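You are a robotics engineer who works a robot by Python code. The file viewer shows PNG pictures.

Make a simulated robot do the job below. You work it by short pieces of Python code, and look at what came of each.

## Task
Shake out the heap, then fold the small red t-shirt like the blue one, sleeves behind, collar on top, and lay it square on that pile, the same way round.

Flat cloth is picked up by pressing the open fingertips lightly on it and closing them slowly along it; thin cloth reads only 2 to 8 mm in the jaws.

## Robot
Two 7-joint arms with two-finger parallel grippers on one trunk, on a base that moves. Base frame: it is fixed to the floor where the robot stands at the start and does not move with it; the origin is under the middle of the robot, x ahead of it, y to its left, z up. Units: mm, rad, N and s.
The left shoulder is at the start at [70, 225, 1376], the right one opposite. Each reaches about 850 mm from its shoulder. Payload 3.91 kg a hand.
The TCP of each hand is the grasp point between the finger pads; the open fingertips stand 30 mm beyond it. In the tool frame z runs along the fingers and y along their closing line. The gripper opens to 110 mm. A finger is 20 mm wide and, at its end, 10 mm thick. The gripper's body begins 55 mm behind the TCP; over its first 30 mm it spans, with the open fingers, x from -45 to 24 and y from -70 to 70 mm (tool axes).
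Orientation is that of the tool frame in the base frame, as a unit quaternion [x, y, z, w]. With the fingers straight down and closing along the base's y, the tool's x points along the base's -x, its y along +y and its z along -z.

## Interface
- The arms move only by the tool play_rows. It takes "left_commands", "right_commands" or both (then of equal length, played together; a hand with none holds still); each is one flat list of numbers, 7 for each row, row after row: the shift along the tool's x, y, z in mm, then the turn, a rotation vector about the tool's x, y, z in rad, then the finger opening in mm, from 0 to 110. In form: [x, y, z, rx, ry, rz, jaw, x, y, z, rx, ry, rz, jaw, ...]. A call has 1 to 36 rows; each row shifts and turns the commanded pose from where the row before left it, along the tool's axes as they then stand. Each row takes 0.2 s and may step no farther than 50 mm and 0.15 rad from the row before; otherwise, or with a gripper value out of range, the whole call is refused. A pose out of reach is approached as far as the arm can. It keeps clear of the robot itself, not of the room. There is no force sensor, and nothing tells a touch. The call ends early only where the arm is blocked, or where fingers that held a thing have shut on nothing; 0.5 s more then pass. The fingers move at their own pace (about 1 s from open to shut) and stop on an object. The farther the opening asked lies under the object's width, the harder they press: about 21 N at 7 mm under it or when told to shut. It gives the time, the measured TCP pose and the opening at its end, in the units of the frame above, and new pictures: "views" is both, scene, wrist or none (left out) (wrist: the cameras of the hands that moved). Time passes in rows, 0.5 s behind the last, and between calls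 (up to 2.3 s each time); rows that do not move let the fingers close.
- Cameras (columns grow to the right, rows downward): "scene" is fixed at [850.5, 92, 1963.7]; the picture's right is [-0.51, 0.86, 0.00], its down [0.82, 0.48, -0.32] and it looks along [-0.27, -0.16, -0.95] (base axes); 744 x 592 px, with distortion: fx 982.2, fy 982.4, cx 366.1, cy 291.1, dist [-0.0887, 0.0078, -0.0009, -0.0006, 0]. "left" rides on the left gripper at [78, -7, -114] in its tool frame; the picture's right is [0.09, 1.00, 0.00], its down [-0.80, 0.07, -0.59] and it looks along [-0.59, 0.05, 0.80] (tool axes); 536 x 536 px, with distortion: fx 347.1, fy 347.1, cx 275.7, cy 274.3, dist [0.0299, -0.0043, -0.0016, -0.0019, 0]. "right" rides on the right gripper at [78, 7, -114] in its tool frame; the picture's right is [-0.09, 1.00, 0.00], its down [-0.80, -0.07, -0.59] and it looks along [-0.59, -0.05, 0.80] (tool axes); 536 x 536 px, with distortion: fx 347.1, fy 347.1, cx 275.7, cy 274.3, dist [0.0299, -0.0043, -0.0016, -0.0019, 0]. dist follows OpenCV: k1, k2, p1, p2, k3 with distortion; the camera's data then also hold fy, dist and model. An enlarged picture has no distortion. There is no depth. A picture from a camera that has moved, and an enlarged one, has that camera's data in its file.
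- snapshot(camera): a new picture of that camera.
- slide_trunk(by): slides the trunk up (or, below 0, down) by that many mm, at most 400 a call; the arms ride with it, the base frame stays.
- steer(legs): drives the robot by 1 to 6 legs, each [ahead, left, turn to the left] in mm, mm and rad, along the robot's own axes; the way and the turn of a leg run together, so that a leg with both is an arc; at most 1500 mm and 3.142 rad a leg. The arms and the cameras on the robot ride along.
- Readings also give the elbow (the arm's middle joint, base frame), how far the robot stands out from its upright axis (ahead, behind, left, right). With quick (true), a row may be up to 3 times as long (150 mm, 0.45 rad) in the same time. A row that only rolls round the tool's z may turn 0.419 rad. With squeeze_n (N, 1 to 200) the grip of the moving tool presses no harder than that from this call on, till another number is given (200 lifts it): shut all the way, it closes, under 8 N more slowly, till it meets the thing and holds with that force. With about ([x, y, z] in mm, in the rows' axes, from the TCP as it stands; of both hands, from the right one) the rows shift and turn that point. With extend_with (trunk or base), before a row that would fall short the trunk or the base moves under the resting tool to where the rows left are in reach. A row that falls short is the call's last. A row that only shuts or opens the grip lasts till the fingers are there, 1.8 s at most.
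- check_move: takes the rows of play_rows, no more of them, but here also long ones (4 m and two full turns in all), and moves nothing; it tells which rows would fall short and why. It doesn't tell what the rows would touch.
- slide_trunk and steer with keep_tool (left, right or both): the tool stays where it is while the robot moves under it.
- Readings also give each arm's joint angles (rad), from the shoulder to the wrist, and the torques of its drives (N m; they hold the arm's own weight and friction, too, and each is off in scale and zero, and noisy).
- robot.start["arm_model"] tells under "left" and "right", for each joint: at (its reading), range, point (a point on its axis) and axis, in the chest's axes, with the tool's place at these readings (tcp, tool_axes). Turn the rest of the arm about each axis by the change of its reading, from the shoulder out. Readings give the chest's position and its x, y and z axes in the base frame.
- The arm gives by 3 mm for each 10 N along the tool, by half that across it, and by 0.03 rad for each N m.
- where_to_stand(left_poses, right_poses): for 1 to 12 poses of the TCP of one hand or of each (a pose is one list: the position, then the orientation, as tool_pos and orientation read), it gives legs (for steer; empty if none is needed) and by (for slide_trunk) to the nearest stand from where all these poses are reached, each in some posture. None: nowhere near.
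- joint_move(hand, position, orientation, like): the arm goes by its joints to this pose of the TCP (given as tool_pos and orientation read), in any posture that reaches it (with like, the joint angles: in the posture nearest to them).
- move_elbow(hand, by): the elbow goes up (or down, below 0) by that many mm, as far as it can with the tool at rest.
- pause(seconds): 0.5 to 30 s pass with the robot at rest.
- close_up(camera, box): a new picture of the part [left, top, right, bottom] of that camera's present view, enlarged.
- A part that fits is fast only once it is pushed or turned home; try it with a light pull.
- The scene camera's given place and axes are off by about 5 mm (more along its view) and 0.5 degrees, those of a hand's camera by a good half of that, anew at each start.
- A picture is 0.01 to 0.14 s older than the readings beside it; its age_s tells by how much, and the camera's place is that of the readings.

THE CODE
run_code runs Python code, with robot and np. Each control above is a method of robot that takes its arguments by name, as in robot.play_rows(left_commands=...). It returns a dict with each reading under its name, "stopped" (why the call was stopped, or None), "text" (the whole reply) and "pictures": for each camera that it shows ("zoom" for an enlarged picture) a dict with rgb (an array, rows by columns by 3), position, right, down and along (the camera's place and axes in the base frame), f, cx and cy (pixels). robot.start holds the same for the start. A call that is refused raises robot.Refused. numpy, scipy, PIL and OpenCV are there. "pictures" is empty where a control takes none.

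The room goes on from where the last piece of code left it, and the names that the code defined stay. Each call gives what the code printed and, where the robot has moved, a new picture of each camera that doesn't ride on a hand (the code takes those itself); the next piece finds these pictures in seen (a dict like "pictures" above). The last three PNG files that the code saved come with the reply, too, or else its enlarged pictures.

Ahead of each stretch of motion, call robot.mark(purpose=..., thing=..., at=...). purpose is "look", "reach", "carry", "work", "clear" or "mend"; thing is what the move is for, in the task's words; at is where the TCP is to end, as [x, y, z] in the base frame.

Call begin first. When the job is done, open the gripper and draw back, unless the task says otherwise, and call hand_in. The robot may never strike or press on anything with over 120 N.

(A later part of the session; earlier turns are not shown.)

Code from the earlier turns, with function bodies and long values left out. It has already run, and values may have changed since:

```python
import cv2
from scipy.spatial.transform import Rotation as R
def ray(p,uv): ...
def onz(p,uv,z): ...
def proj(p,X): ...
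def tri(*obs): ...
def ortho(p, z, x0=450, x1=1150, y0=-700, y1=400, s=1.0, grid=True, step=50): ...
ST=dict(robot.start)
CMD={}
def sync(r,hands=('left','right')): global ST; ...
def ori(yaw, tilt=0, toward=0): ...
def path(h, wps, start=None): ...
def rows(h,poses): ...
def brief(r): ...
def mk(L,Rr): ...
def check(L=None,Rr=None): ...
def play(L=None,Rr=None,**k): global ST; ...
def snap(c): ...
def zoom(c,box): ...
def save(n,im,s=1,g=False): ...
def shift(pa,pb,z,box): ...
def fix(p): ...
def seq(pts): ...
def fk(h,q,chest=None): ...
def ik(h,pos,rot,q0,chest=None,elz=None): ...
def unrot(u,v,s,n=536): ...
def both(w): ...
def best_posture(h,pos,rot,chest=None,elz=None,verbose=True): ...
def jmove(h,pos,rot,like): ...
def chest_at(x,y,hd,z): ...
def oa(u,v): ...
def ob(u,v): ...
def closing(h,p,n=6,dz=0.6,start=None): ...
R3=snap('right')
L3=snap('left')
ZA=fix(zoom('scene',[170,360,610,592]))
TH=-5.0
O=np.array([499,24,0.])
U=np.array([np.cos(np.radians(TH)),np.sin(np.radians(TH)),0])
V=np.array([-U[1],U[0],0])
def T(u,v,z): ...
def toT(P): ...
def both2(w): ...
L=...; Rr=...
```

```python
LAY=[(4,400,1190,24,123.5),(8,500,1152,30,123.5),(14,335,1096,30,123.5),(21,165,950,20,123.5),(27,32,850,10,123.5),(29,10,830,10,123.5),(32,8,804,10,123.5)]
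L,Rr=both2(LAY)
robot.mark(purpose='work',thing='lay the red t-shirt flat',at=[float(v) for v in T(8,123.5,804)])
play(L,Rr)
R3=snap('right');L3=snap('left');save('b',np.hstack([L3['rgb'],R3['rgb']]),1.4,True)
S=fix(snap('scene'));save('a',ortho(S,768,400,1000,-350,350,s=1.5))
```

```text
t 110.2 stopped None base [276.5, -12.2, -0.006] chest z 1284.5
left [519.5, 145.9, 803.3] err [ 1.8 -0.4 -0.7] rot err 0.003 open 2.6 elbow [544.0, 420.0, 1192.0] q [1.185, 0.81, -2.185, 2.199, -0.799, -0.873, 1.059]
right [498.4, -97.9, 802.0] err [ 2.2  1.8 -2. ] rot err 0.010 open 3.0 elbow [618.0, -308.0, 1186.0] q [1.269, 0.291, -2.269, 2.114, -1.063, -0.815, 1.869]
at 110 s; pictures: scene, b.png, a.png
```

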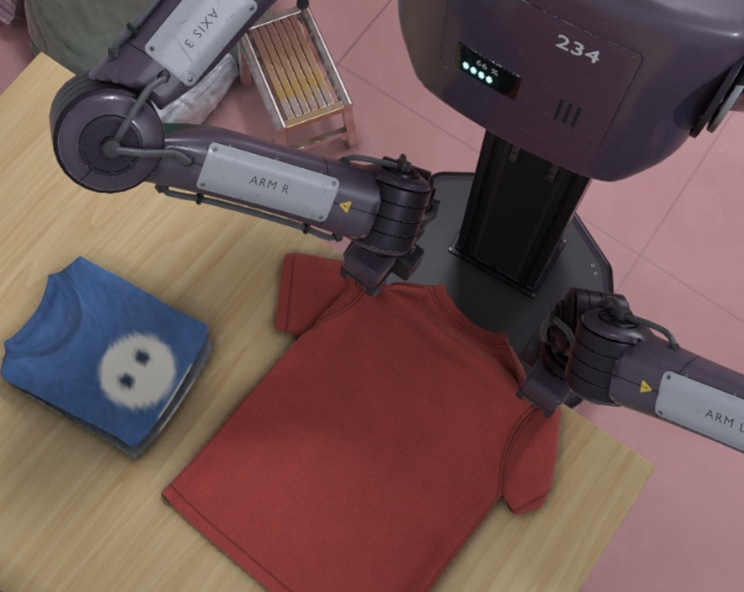

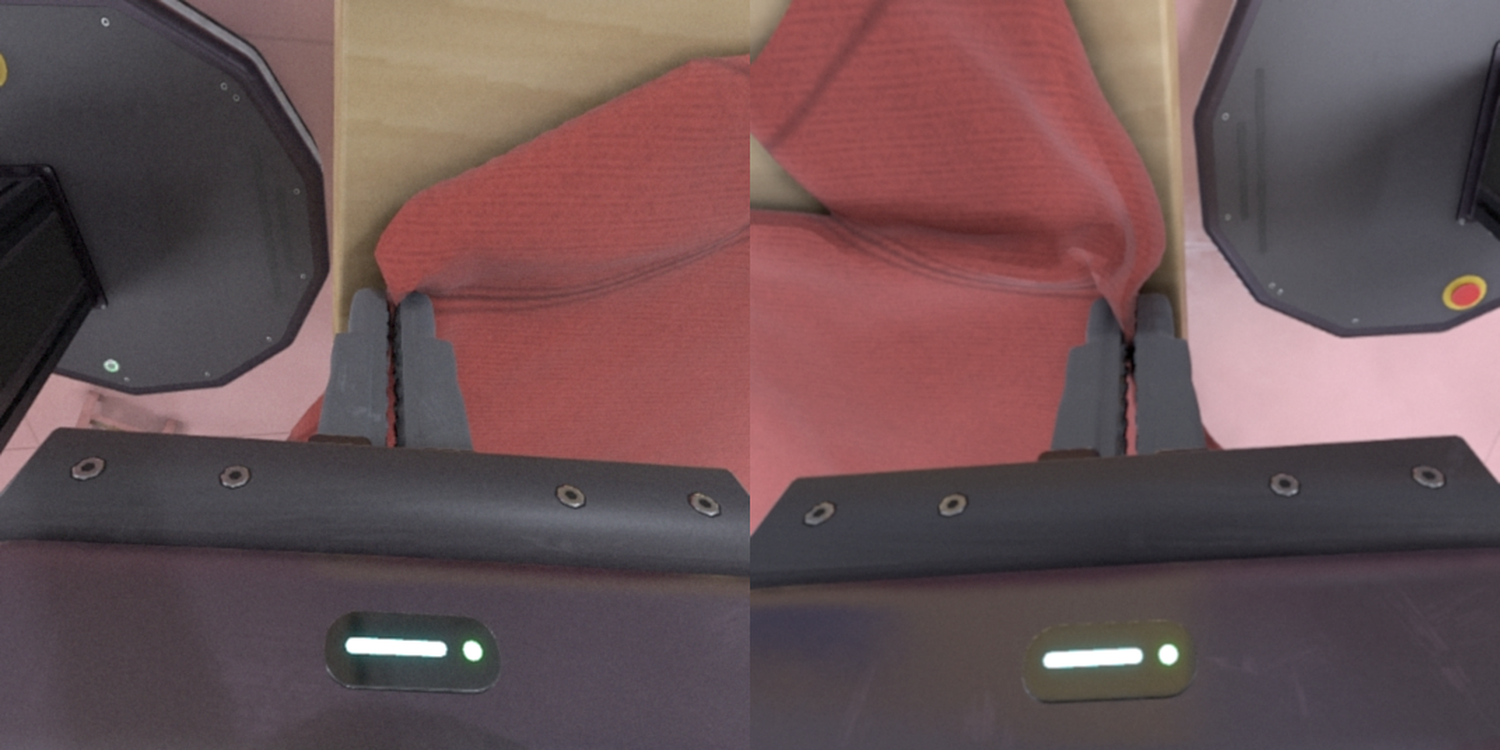

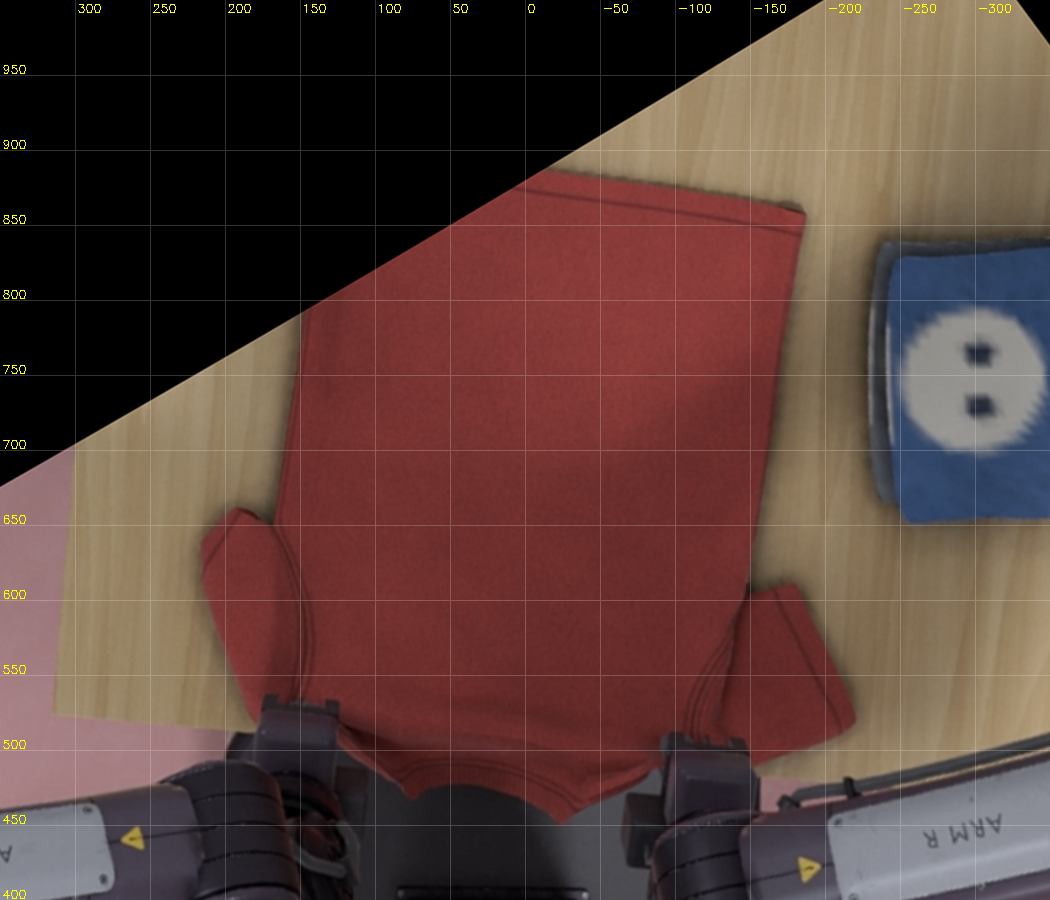

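```python
L=path('left',[(1,None,None,30),(4,T(-2,128,860),None,40),(9,[545,255,960],ori(-60,5,0),44)])
Rr=path('right',[(1,None,None,30),(4,T(-2,-128,860),None,40),(9,[600,-250,960],ori(50,5,0),44)])
c=check(L,Rr)
if 'short' not in c['text']:
    robot.mark(purpose='clear',thing='red t-shirt',at=[545,255,960])
    play(L,Rr)
    S=fix(snap('scene'));S_FLAT=S;save('a',ortho(S,768,400,1000,-350,350,s=1.5))
    ZE=fix(zoom('scene',[450,360,640,530]));save('b',ZE,1.5,True)
    L3=snap('left');save('c',L3,1.6,True)
```

```text
left_commands 9 max step 39.4 turn 0.123
right_commands 9 max step 61.8 turn 0.124
left hand would fall short: row 8, 9 (row 8: joint 4, 5 at its end (1 is at the shoulder); short by 18.0 mm and 0.07 rad; the last pose is in reach with the trunk moved by 50.0 mm; with extend_with the robot looks for a place from which the rows are in reach)
at 110 s; pictures: scene
```

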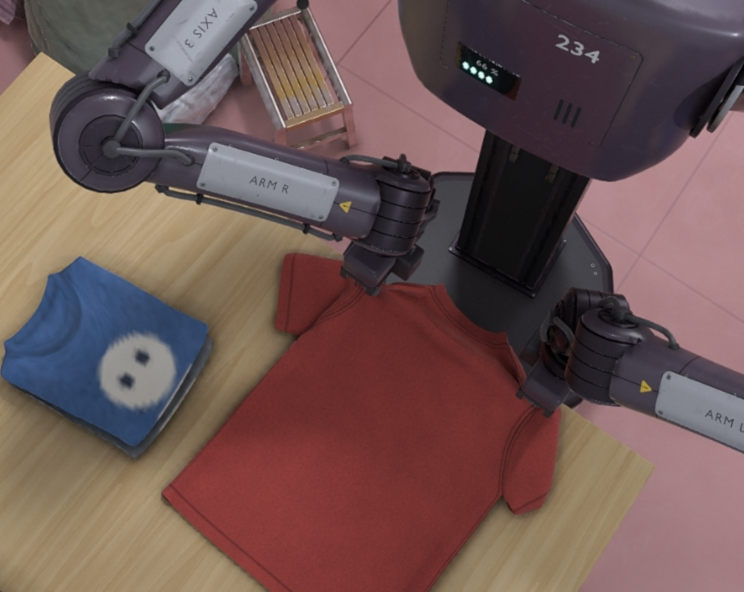

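```python
SA=-8.3;SO=np.array([499,27.8,0.])
def setS(a,o):
    global SA,SO,SU,SV
    SA=a;SO=np.array(o,float);SU=np.array([np.cos(np.radians(a)),np.sin(np.radians(a)),0]);SV=np.array([-SU[1],SU[0],0])
setS(SA,SO)
def Sp(s,t,z): return SO+s*SU+t*SV+np.array([0,0,z])
def toS(P): P=np.array(P)-SO;return np.stack([P@SU,P@SV,P[...,2]],-1)
def so(flip,lean=0,fwd=0):
    # closing across the shirt; fingers lean toward +t by lean, toward +s by fwd
    return R.from_rotvec(SU*np.radians(lean))*R.from_rotvec(-SV*np.radians(fwd))*ori(SA+(180 if flip else 0))
print(so(0,30).apply([0,0,1]),so(0,0,20).apply([0,0,1]))
for hd,z in((20,1286),(25,1320)):
    ch=chest_at(290,-12,hd,z);print(hd,z)
    best_posture('right',Sp(372,159,793),so(1,0,15),ch);best_posture('right',Sp(372,25,808),so(1,30,15),ch)
    best_posture('left',Sp(55,186,793),so(0),ch);best_posture('left',Sp(55,88,870),so(0,15),ch);best_posture('left',Sp(55,0,810),so(0,30),ch)
L=path('left',[(1,None,None,30),(4,T(2,128,860),None,40),(11,[630,130,930],ori(-28),44)])
Rr=path('right',[(1,None,None,30),(4,T(2,-128,860),None,40),(11,[740,-150,940],ori(150,5,0),44)])
c=check(L,Rr)
```

```text
[ 0.0721781   0.49476289 -0.8660254 ] [ 0.33843775 -0.04937273 -0.93969262]
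20 1286
right [ 0.8   0.04 -0.79  0.73 -0.75 -1.09 -1.3 ] margin 0.44 elbow [ 643. -120. 1088.]
right [ 0.96  0.86 -1.58  1.5  -0.44 -0.27 -0.65] margin 0.98 elbow [ 668. -343. 1166.]
left [ 1.12  0.56 -1.83  1.77 -1.14 -0.47  2.23] margin 0.33 elbow [ 451.  439. 1166.]
left [ 1.42 -0.01 -2.01  1.83 -1.45 -0.31  2.98] margin 0.02 elbow [ 564.  304. 1233.]
left [ 0.42  0.01 -1.65  1.52  0.43 -1.99  0.62] margin 0.02 elbow [ 398.  250. 1012.]
25 1320
right [ 0.8   0.14 -0.91  0.7  -0.79 -0.95 -1.15] margin 0.54 elbow [ 662. -115. 1121.]
right [ 0.35  0.8  -0.81  1.45 -0.55 -0.39 -1.05] margin 0.92 elbow [ 616. -336. 1121.]
left [ 1.16  0.39 -1.98  1.61 -1.01 -0.4   2.17] margin 0.46 elbow [ 451.  419. 1200.]
left [ 1.43 -0.16 -2.14  1.71 -1.3  -0.27  2.9 ] margin 0.10 elbow [ 548.  286. 1270.]
left [ 0.49 -0.2  -1.96  1.18  1.2  -1.99  0.01] margin 0.02 elbow [ 410.  206. 1061.]
left_commands 11 max step 29.6 turn 0.169
right_commands 11 max step 60.8 turn 0.162
every row is in reach
at 110 s; pictures: scene
```

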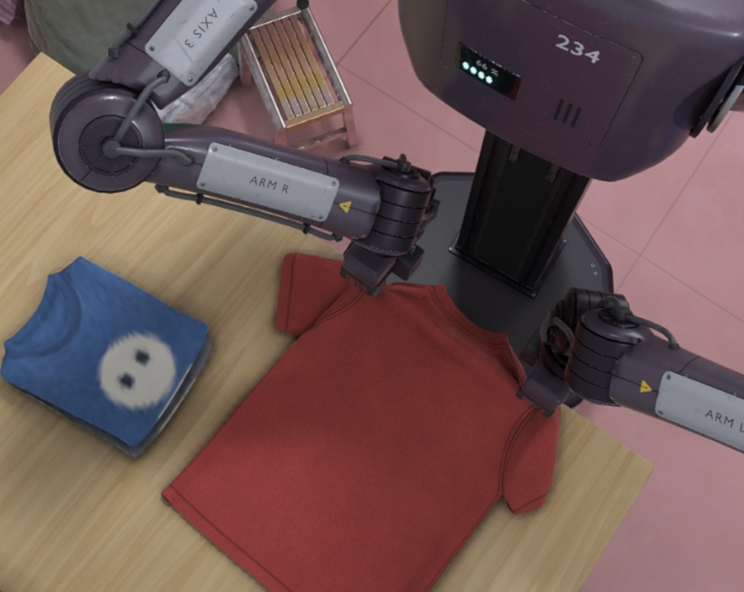

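```python
L=path('left',[(1,None,None,30),(4,T(2,128,860),None,40),(14,[625,140,925],ori(-28),44)])
Rr=path('right',[(1,None,None,30),(4,T(2,-128,860),None,40),(14,[770,-150,940],ori(150,8,-28),44)])
c=check(L,Rr)
if 'short' not in c['text']:
    robot.mark(purpose='clear',thing='red t-shirt',at=[625,140,925])
    play(L,Rr)
    S=fix(snap('scene'));S_FLAT=S
    robot.mark(purpose='reach',thing='left sleeve and hem corner of the red t-shirt',at=[565,250,925])
    r=robot.steer(legs=[[15,0,0.35]]);sync(r);brief(r)
    S=fix(snap('scene'));save('a',np.hstack([ortho(S_FLAT,768,400,950,-250,300,s=1.3),ortho(S,768,400,950,-250,300,s=1.3)]))
    L3=snap('left');R3=snap('right');save('b',np.hstack([L3['rgb'][::-1,::-1],R3['rgb']]),1.4,True)
```

```text
left_commands 14 max step 24.9 turn 0.118
right_commands 14 max step 49.8 turn 0.114
every row is in reach
t 115.1 stopped None base [276.5, -12.2, -0.006] chest z 1284.9
left [627.6, 139.5, 924.5] err [ 2.6 -0.5 -0.5] rot err 0.005 open 42.5 elbow [576.0, 407.0, 1281.0] q [1.587, 0.761, -1.951, 2.147, -1.248, -0.19, 2.436]
right [770.6, -150.1, 939.0] err [ 0.6 -0.1 -1. ] rot err 0.012 open 42.9 elbow [613.0, -360.0, 1331.0] q [1.778, 0.48, -2.124, 1.724, -1.105, -0.03, 0.178]
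t 116.7 stopped None base [289.7, -12.5, 0.342] chest z 1284.9
left [570.0, 252.9, 924.0] err [0. 0. 0.] rot err 0.000 open 42.5 elbow [430.0, 487.0, 1281.0] q [1.587, 0.763, -1.951, 2.149, -1.246, -0.194, 2.435]
right [803.0, 28.7, 938.9] err [0. 0. 0.] rot err 0.000 open 42.9 elbow [727.0, -222.0, 1331.0] q [1.778, 0.48, -2.124, 1.726, -1.107, -0.03, 0.18]
at 117 s; pictures: scene, a.png, b.png
```

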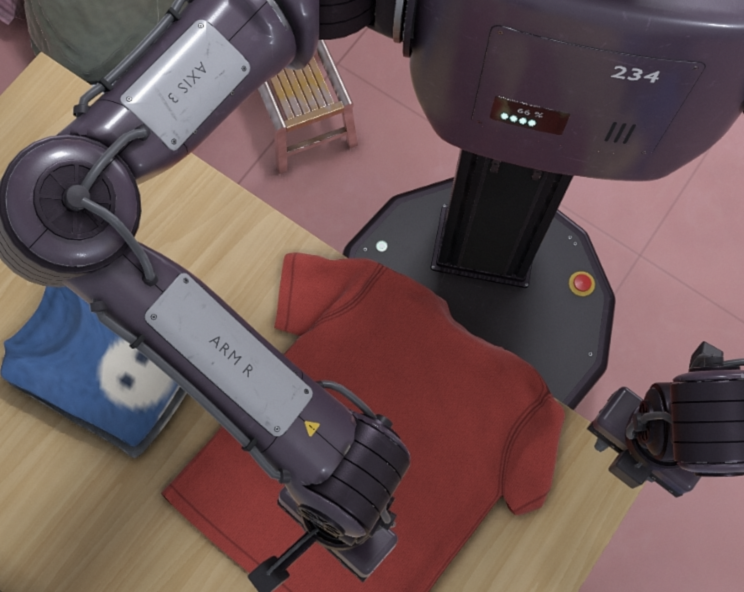

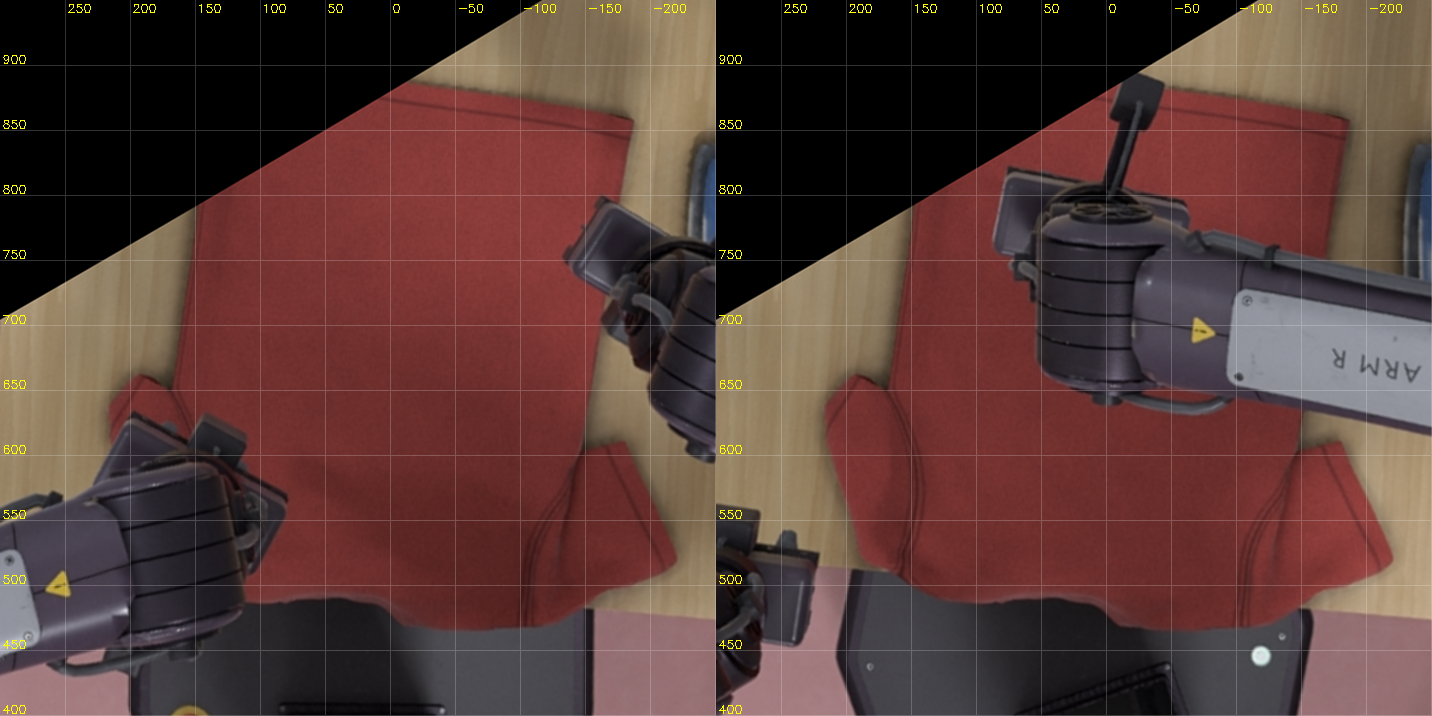

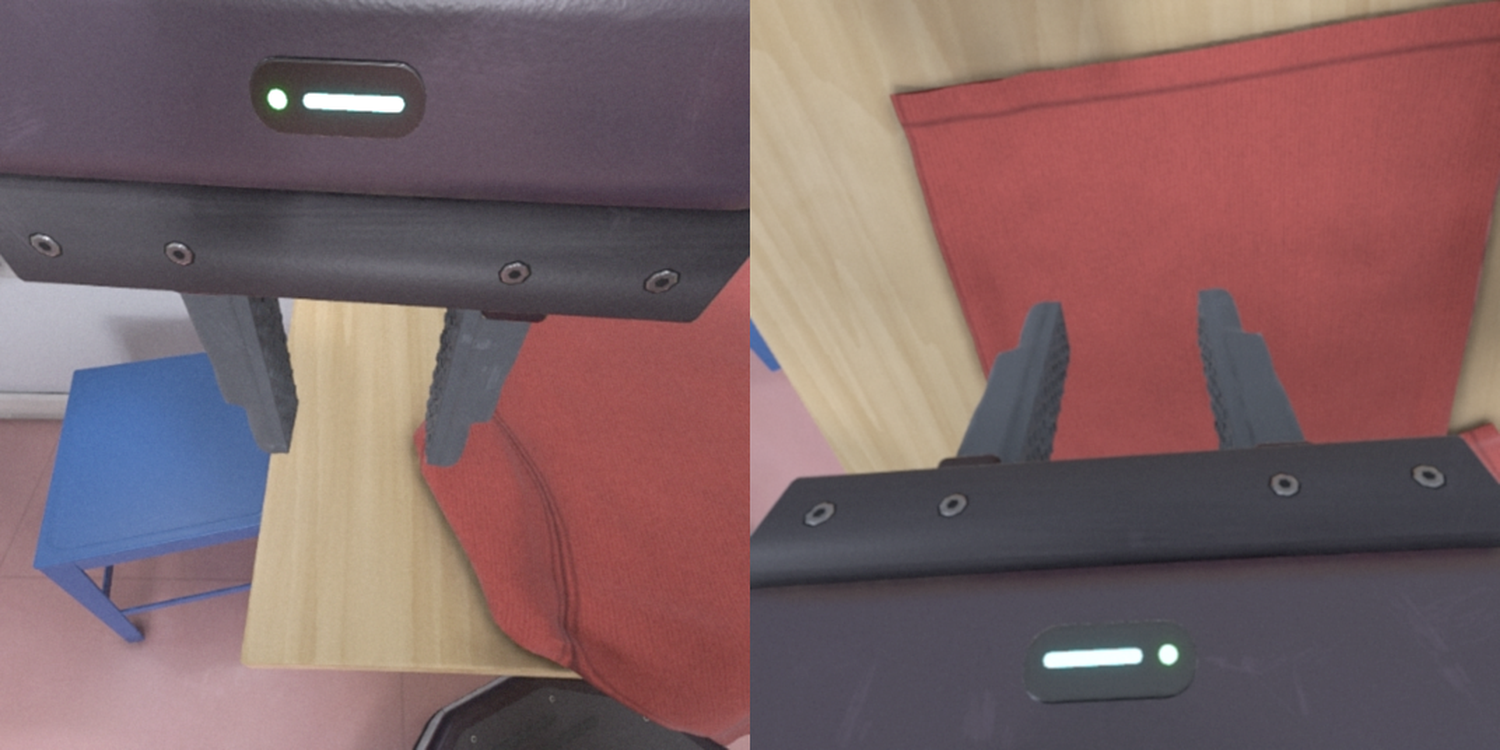

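```python
print('hem L',toS(onz(R3,[((892-750)/1.4,94/1.4),((1400-750)/1.4,14/1.4),((985-750)/1.4,375/1.4),((1450-750)/1.4,420/1.4)],766)).round(1))
print('scene: R hem corner, R armpit, L armpit, R cuff top, R cuff low, L side',toS(onz(S,[(163,496),(297,339),(503,499),(287,254),(276,328),(430,590)],767)).round(1))
def orthoS(p,z,s0,s1,t0,t1,k=3,step=20):
    ss=np.arange(s1,s0,-1/k);tt=np.arange(t1,t0,-1/k);A,B=np.meshgrid(ss,tt,indexing='ij')
    P=SO+A.reshape(-1,1)*SU+B.reshape(-1,1)*SV+[0,0,z]
    uv=proj(p,P).astype(np.float32)
    im=cv2.remap(np.ascontiguousarray(p['rgb']),uv[:,0].reshape(A.shape),uv[:,1].reshape(A.shape),cv2.INTER_CUBIC)
    im=np.clip((im/255)**0.8*290,0,255).astype(np.uint8);ov=im.copy()
    xs=range(int(np.ceil(s0/step))*step,int(s1),step);ys=range(int(np.ceil(t0/step))*step,int(t1),step)
    for x in xs: cv2.line(ov,(0,int((s1-x)*k)),(im.shape[1],int((s1-x)*k)),(255,255,255),1)
    for y in ys: cv2.line(ov,(int((t1-y)*k),0),(int((t1-y)*k),im.shape[0]),(255,255,255),1)
    im=cv2.addWeighted(im,0.82,ov,0.18,0)
    for x in xs: cv2.putText(im,str(x),(2,int((s1-x)*k)-2),0,0.4,(255,255,0),1)
    for y in ys: cv2.putText(im,str(y),(int((t1-y)*k)+2,12),0,0.4,(255,255,0),1)
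    return im
ZE=fix(zoom('scene',[440,350,650,540]));save('a',orthoS(ZE,770,-50,170,40,250,4))
ZA=zoom('left',[0,0,280,280]);save('b',ZA['rgb'][::-1,::-1],1.8,True)
```

```text
hem L [[ 388.5  165.8  766. ]
 [ 388.   -90.2  766. ]
 [ 222.1  164.2  766. ]
 [ 149.1 -154.4  766. ]]
scene: R hem corner, R armpit, L armpit, R cuff top, R cuff low, L side [[ 387.  -156.3  767. ]
 [ 134.  -157.1  767. ]
 [ 131.6  165.5  767. ]
 [  54.4 -241.3  767. ]
 [ 139.6 -187.2  767. ]
 [ 270.7  162.   767. ]]
at 117 s; pictures: a.png, b.png
```

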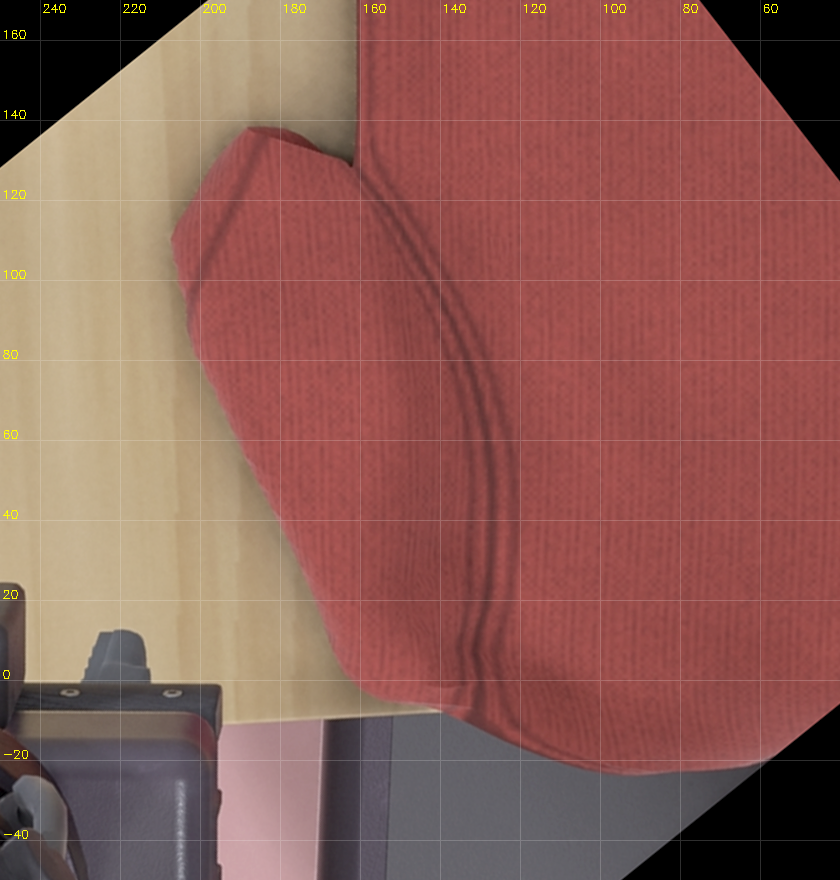

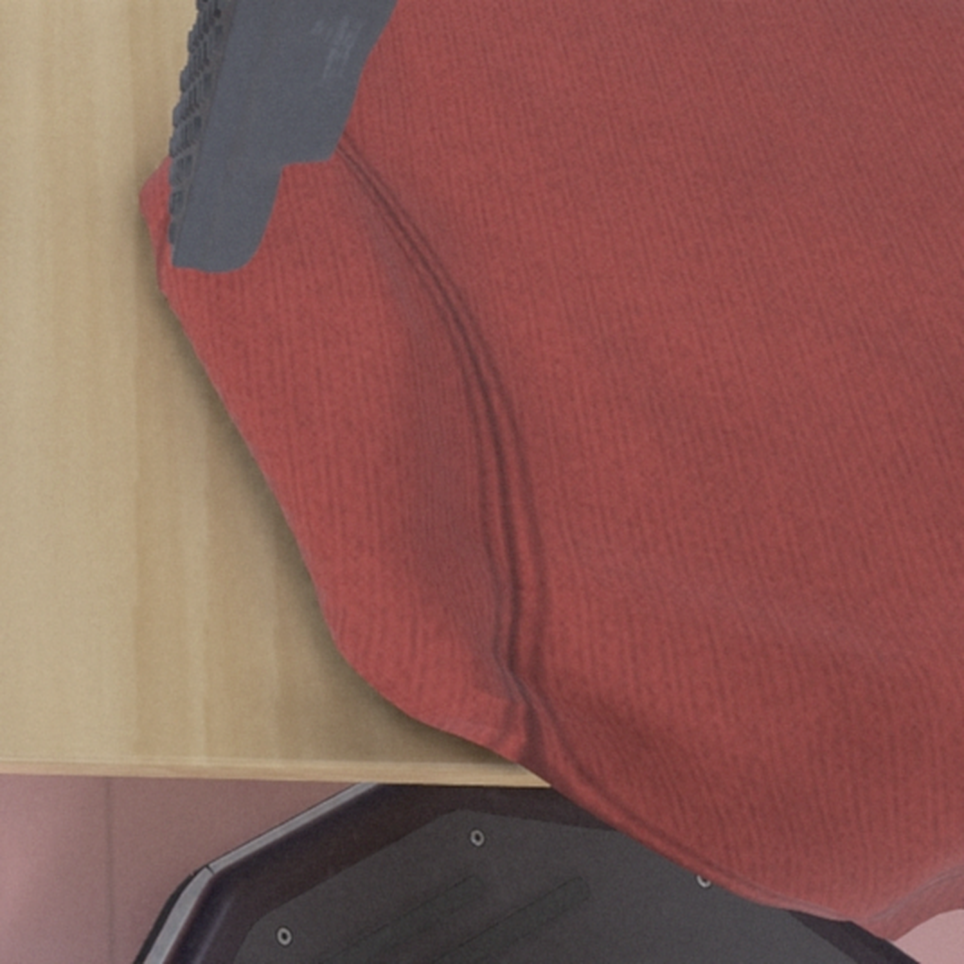

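```python
setS(SA,Sp(0,4,0))
def tip(P,rot): return np.array(P,float)-rot.apply([0,0,30])   # TCP for a fingertip place
def pinch(h,start,sgn,n=6):
    # close while the inner finger stays put; sgn*SV points to the inner finger
    p,q,j=start;out=[]
    for i in range(1,n+2):
        w=j+(12-j)*i/n if i<=n else 3
        out.append([p+sgn*(j-w)/2,q,float(w) if i<=n else 0.])
    return out
def fold(mat,s,sg,flip,lean,fwd,n=14,z0=766,z1=779,tc=89.5):
    Rad=mat+1.5-tc;out=[]
    for i in range(1,n+1):
        x=i/n;th=np.pi*(x*0.4+0.6*(0.5-0.5*np.cos(np.pi*x)))
        q=so(flip,sg*lean*x,fwd)
        out.append([tip(Sp(s,sg*(tc+Rad*np.cos(th)),z0+(z1-z0)*x+Rad*0.97*np.sin(th)),q),q,0.])
    return out
qn=so(0);qf=so(1,0,10)
L=path('left',[(8,tip(Sp(45,177,815),qn),qn,44),(10,tip(Sp(45,177,778),qn),qn,44),(13,tip(Sp(45,177,764),qn),qn,44)])
Rr=path('right',[(8,tip(Sp(369,156,815),qf),qf,40),(10,tip(Sp(371,158,778),qf),qf,40),(13,tip(Sp(371,158,764),qf),qf,40)])
FL=fold(155,45,1,0,0,0);FR=fold(138,371,1,1,30,10,z1=781)
c=check(L+FL,Rr+FR)
if 'short' not in c['text']:
    robot.mark(purpose='reach',thing='left sleeve and hem corner of the red t-shirt',at=[float(v) for v in L[-1][0]])
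    play(L,Rr)
    L3=snap('left');R3=snap('right');save('b',np.hstack([L3['rgb'][::-1,::-1],R3['rgb']]),1.4,True)
```

```text
left_commands 27 max step 23.3 turn 0.000
right_commands 27 max step 28.2 turn 0.037
every row is in reach
t 119.6 stopped None base [289.7, -12.4, 0.342] chest z 1284.8
left [569.0, 201.3, 794.6] err [-0.7  0.9  0.6] rot err 0.005 open 42.9 elbow [478.0, 437.0, 1202.0] q [1.293, 0.506, -2.065, 1.847, -1.011, -0.4, 2.37]
right [885.1, 136.6, 793.7] err [0.8 1.3 0.2] rot err 0.003 open 40.0 elbow [684.0, -56.0, 1202.0] q [1.332, -0.106, -2.265, 0.634, -0.92, 0.176, -0.138]
at 120 s; pictures: scene, b.png
```

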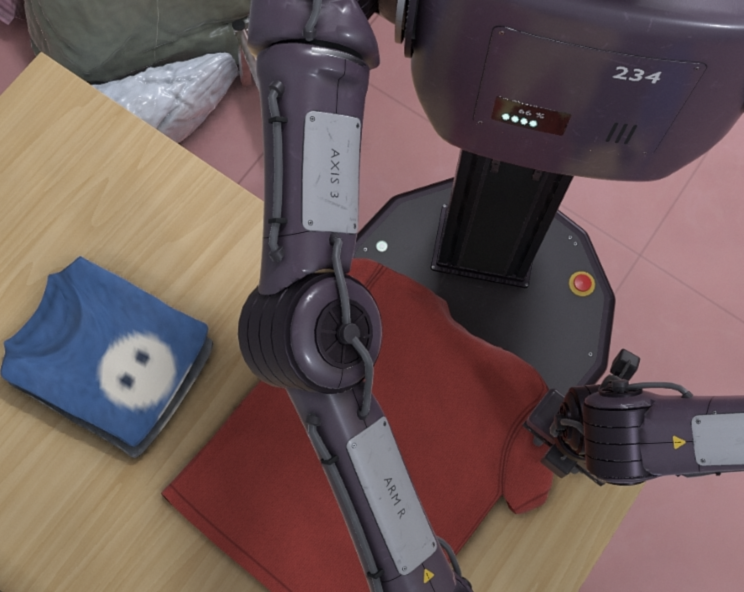

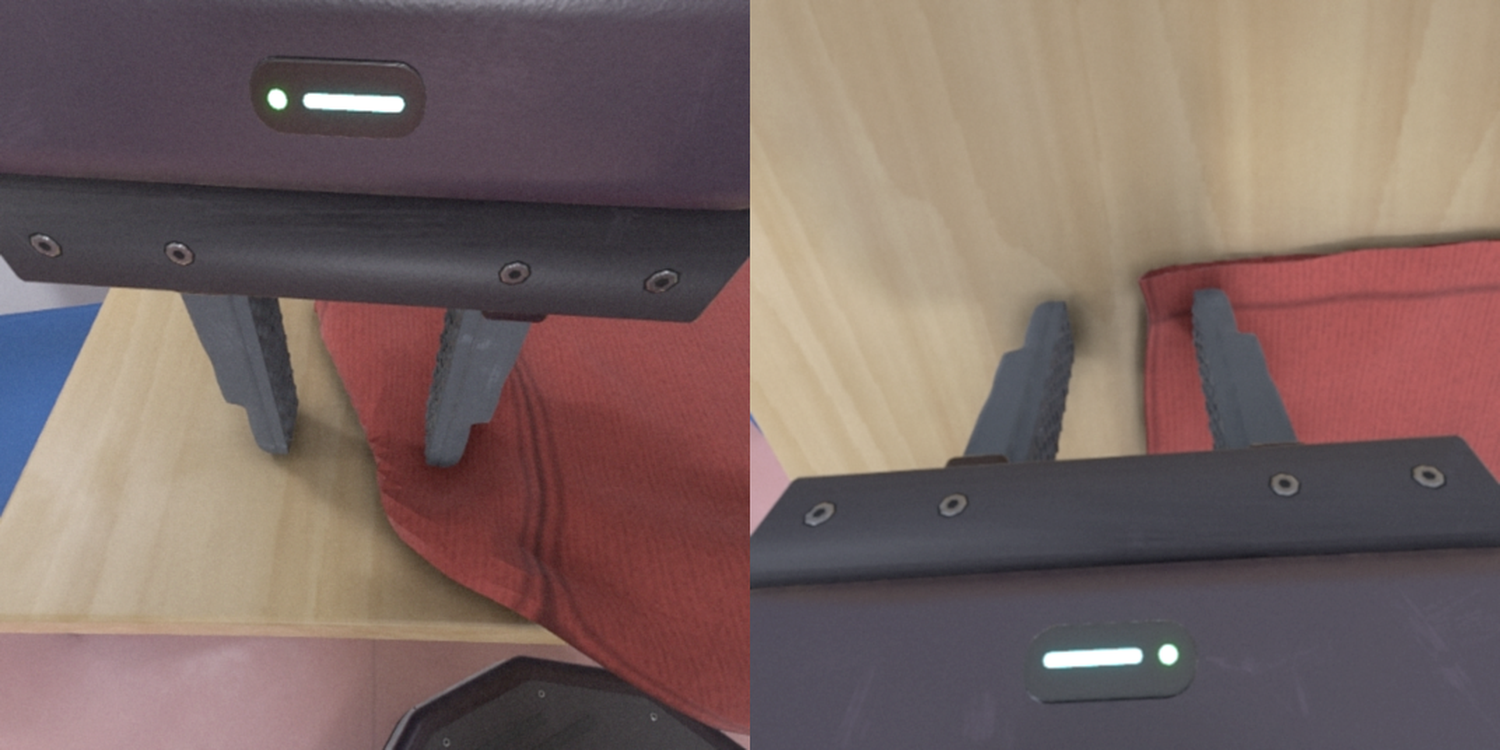

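```python
def press(h,d): 
    p,q,j=CMD[h];return [p-[0,0,d],q,j]
a_=press('left',2);b_=press('right',2)
play([a_]+pinch('left',a_,-SV),[b_]+pinch('right',b_,-SV))
L3=zoom('left',[160,90,400,330]);R3=zoom('right',[160,90,400,330]);save('b',np.hstack([L3['rgb'][::-1,::-1],R3['rgb']]),1.4,True)
```

```text
t 121.5 stopped None base [289.7, -12.4, 0.342] chest z 1284.9
left [566.1, 181.3, 794.1] err [-0.6  1.2  2.1] rot err 0.005 open 3.3 elbow [489.0, 424.0, 1197.0] q [1.281, 0.447, -2.063, 1.841, -1.026, -0.415, 2.429]
right [882.2, 119.7, 793.6] err [0.5 2.7 2.1] rot err 0.005 open 2.6 elbow [696.0, -76.0, 1210.0] q [1.36, -0.028, -2.244, 0.756, -0.911, 0.122, -0.122]
at 122 s; pictures: scene, b.png
```

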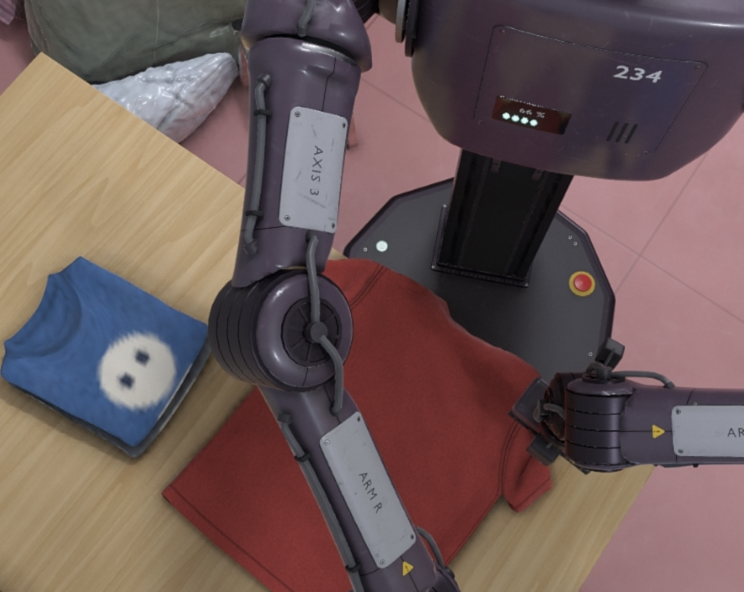

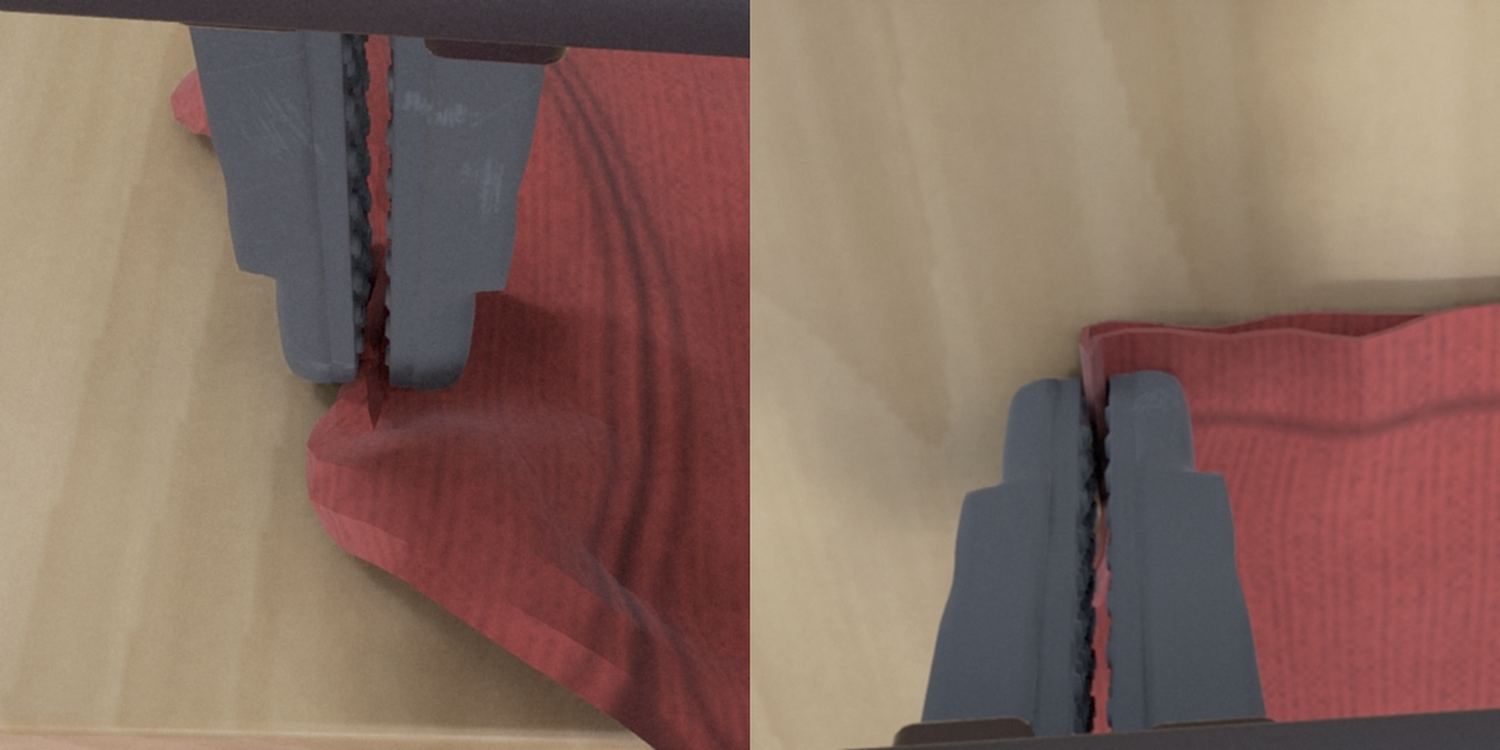

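```python
FL=fold(156,45,1,0,0,0,z1=780);FR=fold(139,371,1,1,30,10,z1=781)
robot.mark(purpose='work',thing='fold the left side of the red t-shirt',at=[float(v) for v in FL[-1][0]])
play(FL,FR)
L3=snap('left');R3=snap('right');save('b',np.hstack([L3['rgb'][::-1,::-1],R3['rgb']]),1.4,True)
S=fix(snap('scene'));save('a',np.hstack([orthoS(S,772,-60,420,-100,200,2),orthoS(R3,772,-60,420,-100,200,2)]))
```

```text
t 125.8 stopped None base [289.7, -12.4, 0.342] chest z 1284.0
left [546.4, 45.7, 810.0] err [-0.8 -0.8  0. ] rot err 0.003 open 2.6 elbow [545.0, 317.0, 1174.0] q [1.225, 0.044, -2.007, 1.763, -1.187, -0.429, 2.796]
right [864.8, 3.4, 806.7] err [-0.2  1.   0.1] rot err 0.002 open 2.6 elbow [701.0, -313.0, 1223.0] q [1.339, 0.787, -2.115, 1.51, -0.298, -0.098, -0.377]
at 126 s; pictures: scene, b.png, a.png
```

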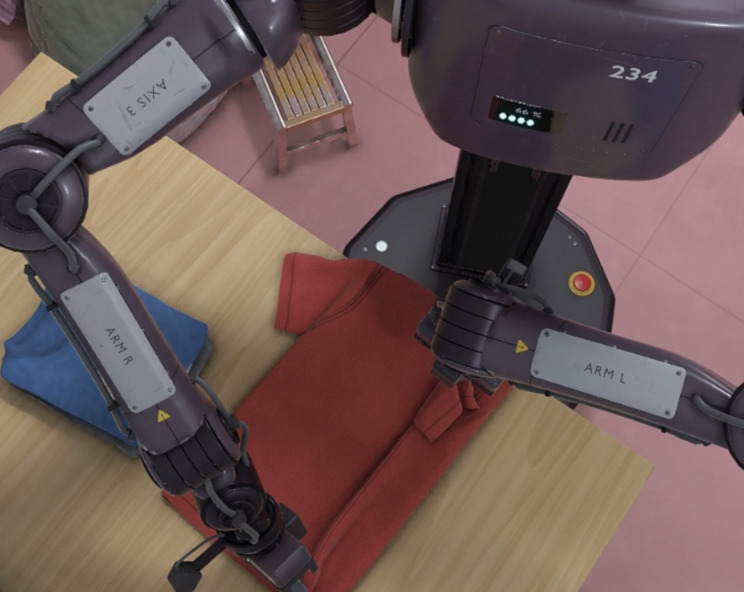

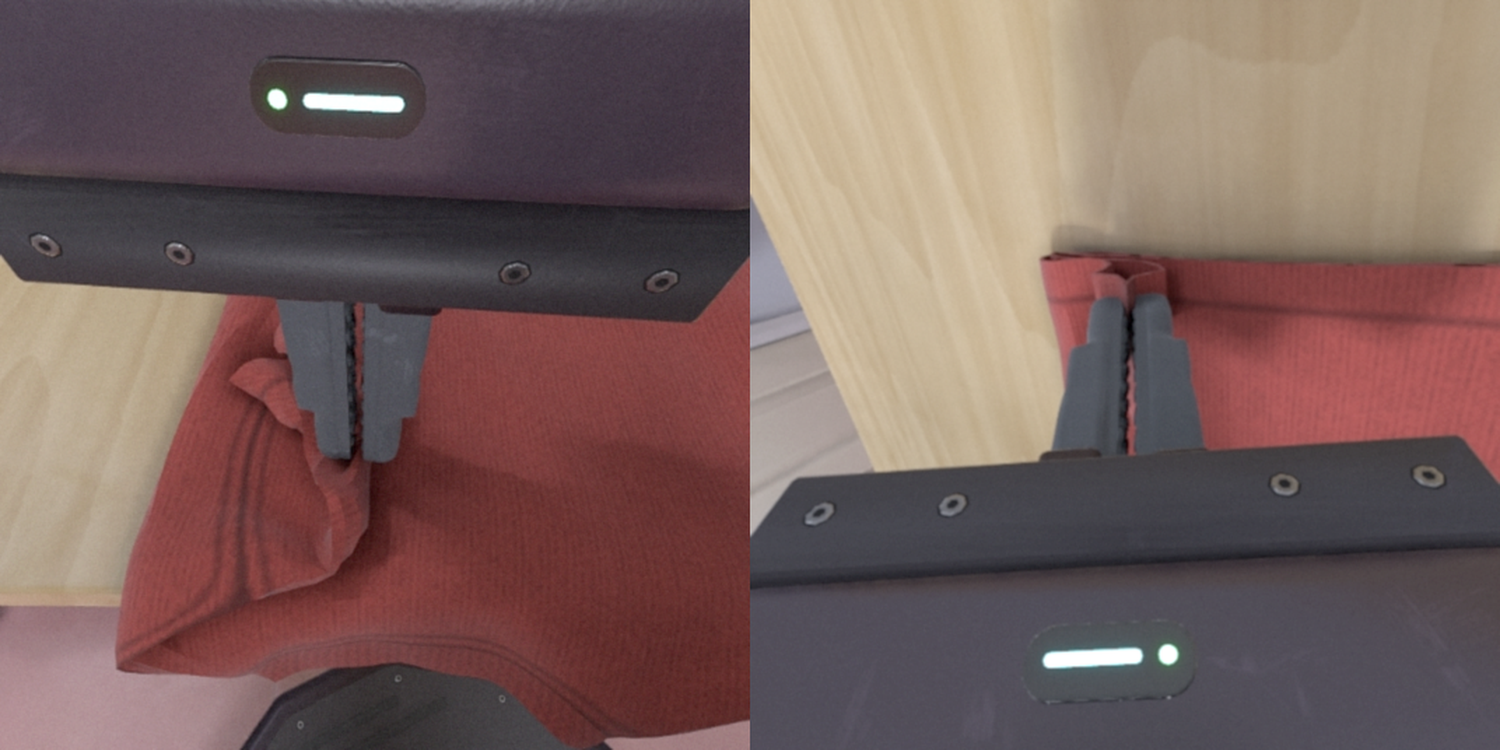

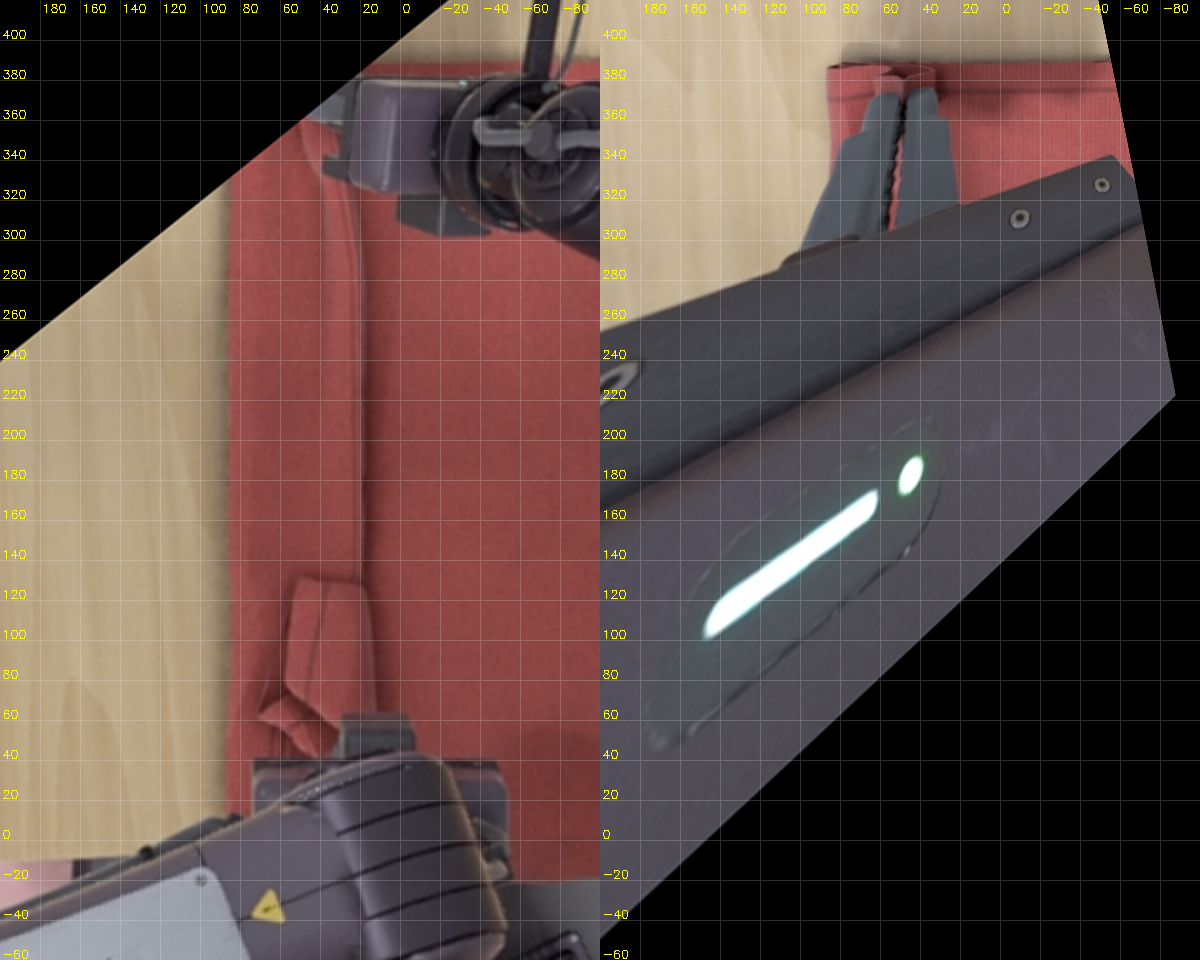

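```python
pl,ql_,_=CMD['left'];pr,qr_,_=CMD['right']
L=path('left',[(2,pl-12*SV,None,26),(3,pl-13*SV+[0,0,8],None,26),(6,pl-13*SV+[0,0,70],None,34),(14,[700,270,930],ori(25),40)])
zr=qr_.apply([0,0,1])
Rr=path('right',[(2,pr-4*SV,None,22),(3,pr-5*SV-zr*8,None,22),(6,pr-5*SV-zr*60,None,30),(14,[700,-110,930],ori(210),40)])
c=check(L,Rr)
for hd in(-25,-32):
    ch=chest_at(290,-12,hd,1285);print(hd)
    best_posture('left',Sp(371,-158,793),so(0,0,5),ch);best_posture('left',Sp(371,-25,808),so(0,-30,5),ch)
    best_posture('right',Sp(70,-236,793),so(1),ch);best_posture('right',Sp(70,-88,920),so(1),ch);best_posture('right',Sp(70,40,820),so(1),ch)
```

```text
left_commands 14 max step 58.8 turn 0.073
right_commands 14 max step 30.8 turn 0.112
left hand would fall short: row 8, 9, 10 (row 8: joint 5, 7 at its end (1 is at the shoulder); short by 9.0 mm and 0.035 rad; another posture of the arm reaches the last pose; with extend_with the robot looks for a place from which the rows are in reach)
-25
left [ 0.79  0.1  -0.72  0.77 -1.12 -1.03  1.88] margin 0.35 elbow [ 658.   83. 1085.]
left [ 0.95  0.86 -1.46  1.34 -0.72  0.07  2.23] margin 0.75 elbow [ 696.  284. 1165.]
right [ 1.14  0.48 -1.92  1.84 -1.13 -0.51 -0.55] margin 0.34 elbow [ 431. -460. 1165.]
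right [ 1.7  -0.12 -2.01  1.94 -1.1  -0.04  0.16] margin 0.28 elbow [ 548. -320. 1315.]
right [ 0.16 -0.38 -1.44  1.19  1.45 -1.68  2.85] margin 0.02 elbow [ 355. -147. 1018.]
-32
left [ 1.14  0.36 -1.62  0.98 -1.13 -0.29  2.56] margin 0.33 elbow [ 736.   77. 1165.]
left [ 0.75  1.03 -1.25  1.45 -0.71  0.03  2.22] margin 0.75 elbow [ 702.  289. 1165.]
right [ 1.16  0.34 -1.93  1.75 -1.14 -0.46 -0.6 ] margin 0.32 elbow [ 409. -449. 1165.]
right [ 1.7  -0.24 -2.    1.85 -1.1  -0.    0.08] margin 0.17 elbow [ 519. -317. 1315.]
right no posture
at 126 s; pictures: scene
```

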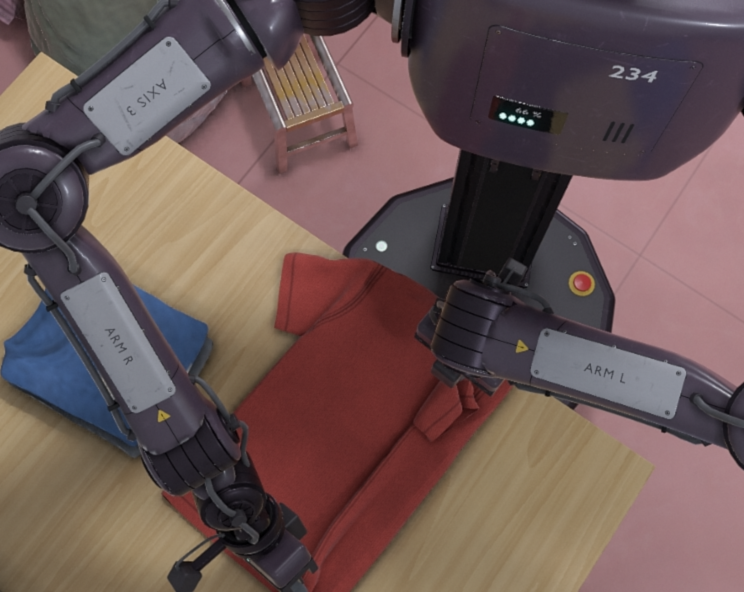

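```python
for bx,by,hd in((290,70,-22),(280,70,-18),(300,90,-25)):
    ch=chest_at(bx,by,hd,1285);print(bx,by,hd)
    best_posture('left',Sp(371,-158,793),so(0,0,12),ch);best_posture('left',Sp(371,-25,808),so(0,-30,12),ch)
    best_posture('right',Sp(70,-236,793),so(1),ch);best_posture('right',Sp(70,-88,920),so(1),ch);best_posture('right',Sp(70,40,820),so(1),ch)
L=path('left',[(2,pl-12*SV,None,26),(3,pl-13*SV+[0,0,8],None,26),(6,pl-13*SV+[0,0,70],None,34),(11,[640,170,915],ori(-5),40),(16,[740,240,930],ori(25),40)])
Rr=path('right',[(2,pr-4*SV,None,22),(3,pr-5*SV-zr*8,None,22),(6,pr-5*SV-zr*60,None,30),(16,[720,-130,930],ori(210),40)])
c=check(L,Rr)
```

```text
290 70 -22
left [ 0.76 -0.2  -0.64  0.59 -0.37 -1.16  1.21] margin 0.21 elbow [ 611.  107. 1086.]
left [ 0.68  0.53 -0.95  1.22 -0.83 -0.33  1.97] margin 0.63 elbow [ 655.  314. 1085.]
right [ 1.01  0.81 -1.72  1.87 -1.12 -0.53 -0.84] margin 0.35 elbow [ 367. -423. 1165.]
right [ 1.7   0.21 -2.06  2.1  -1.1  -0.12  0.02] margin 0.36 elbow [ 528. -318. 1315.]
right [ 1.17 -0.13 -1.91  1.54 -1.27 -0.39 -0.13] margin 0.20 elbow [ 542. -212. 1165.]
280 70 -18
left [ 0.97 -0.38 -0.64  0.16 -0.32 -0.98  1.14] margin 0.02 elbow [ 602.   73. 1144.]
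left [ 1.12  0.48 -1.71  1.15 -0.57 -0.    2.38] margin 0.62 elbow [ 689.  302. 1165.]
right [ 0.95  0.88 -1.67  1.89 -1.12 -0.54 -0.84] margin 0.35 elbow [ 369. -425. 1165.]
right [ 1.7   0.28 -2.08  2.12 -1.1  -0.13  0.04] margin 0.37 elbow [ 534. -319. 1315.]
right [ 1.43 -0.2  -2.16  1.62 -1.02 -0.16  0.07] margin 0.20 elbow [ 573. -182. 1235.]
300 90 -25
left [ 0.77 -0.17 -0.65  0.61 -0.44 -1.16  1.33] margin 0.23 elbow [ 628.  116. 1086.]
left [ 0.65  0.57 -0.96  1.28 -0.8  -0.35  2.03] margin 0.66 elbow [ 674.  328. 1085.]
right [ 1.    0.81 -1.7   1.85 -1.12 -0.51 -0.92] margin 0.34 elbow [ 349. -407. 1165.]
right [ 1.7   0.24 -2.07  2.11 -1.1  -0.12 -0.05] margin 0.37 elbow [ 513. -316. 1315.]
right [ 1.17 -0.11 -1.92  1.59 -1.27 -0.4  -0.16] margin 0.20 elbow [ 535. -211. 1165.]
left_commands 16 max step 43.6 turn 0.105
right_commands 16 max step 22.3 turn 0.089
every row is in reach
at 126 s; pictures: scene
```

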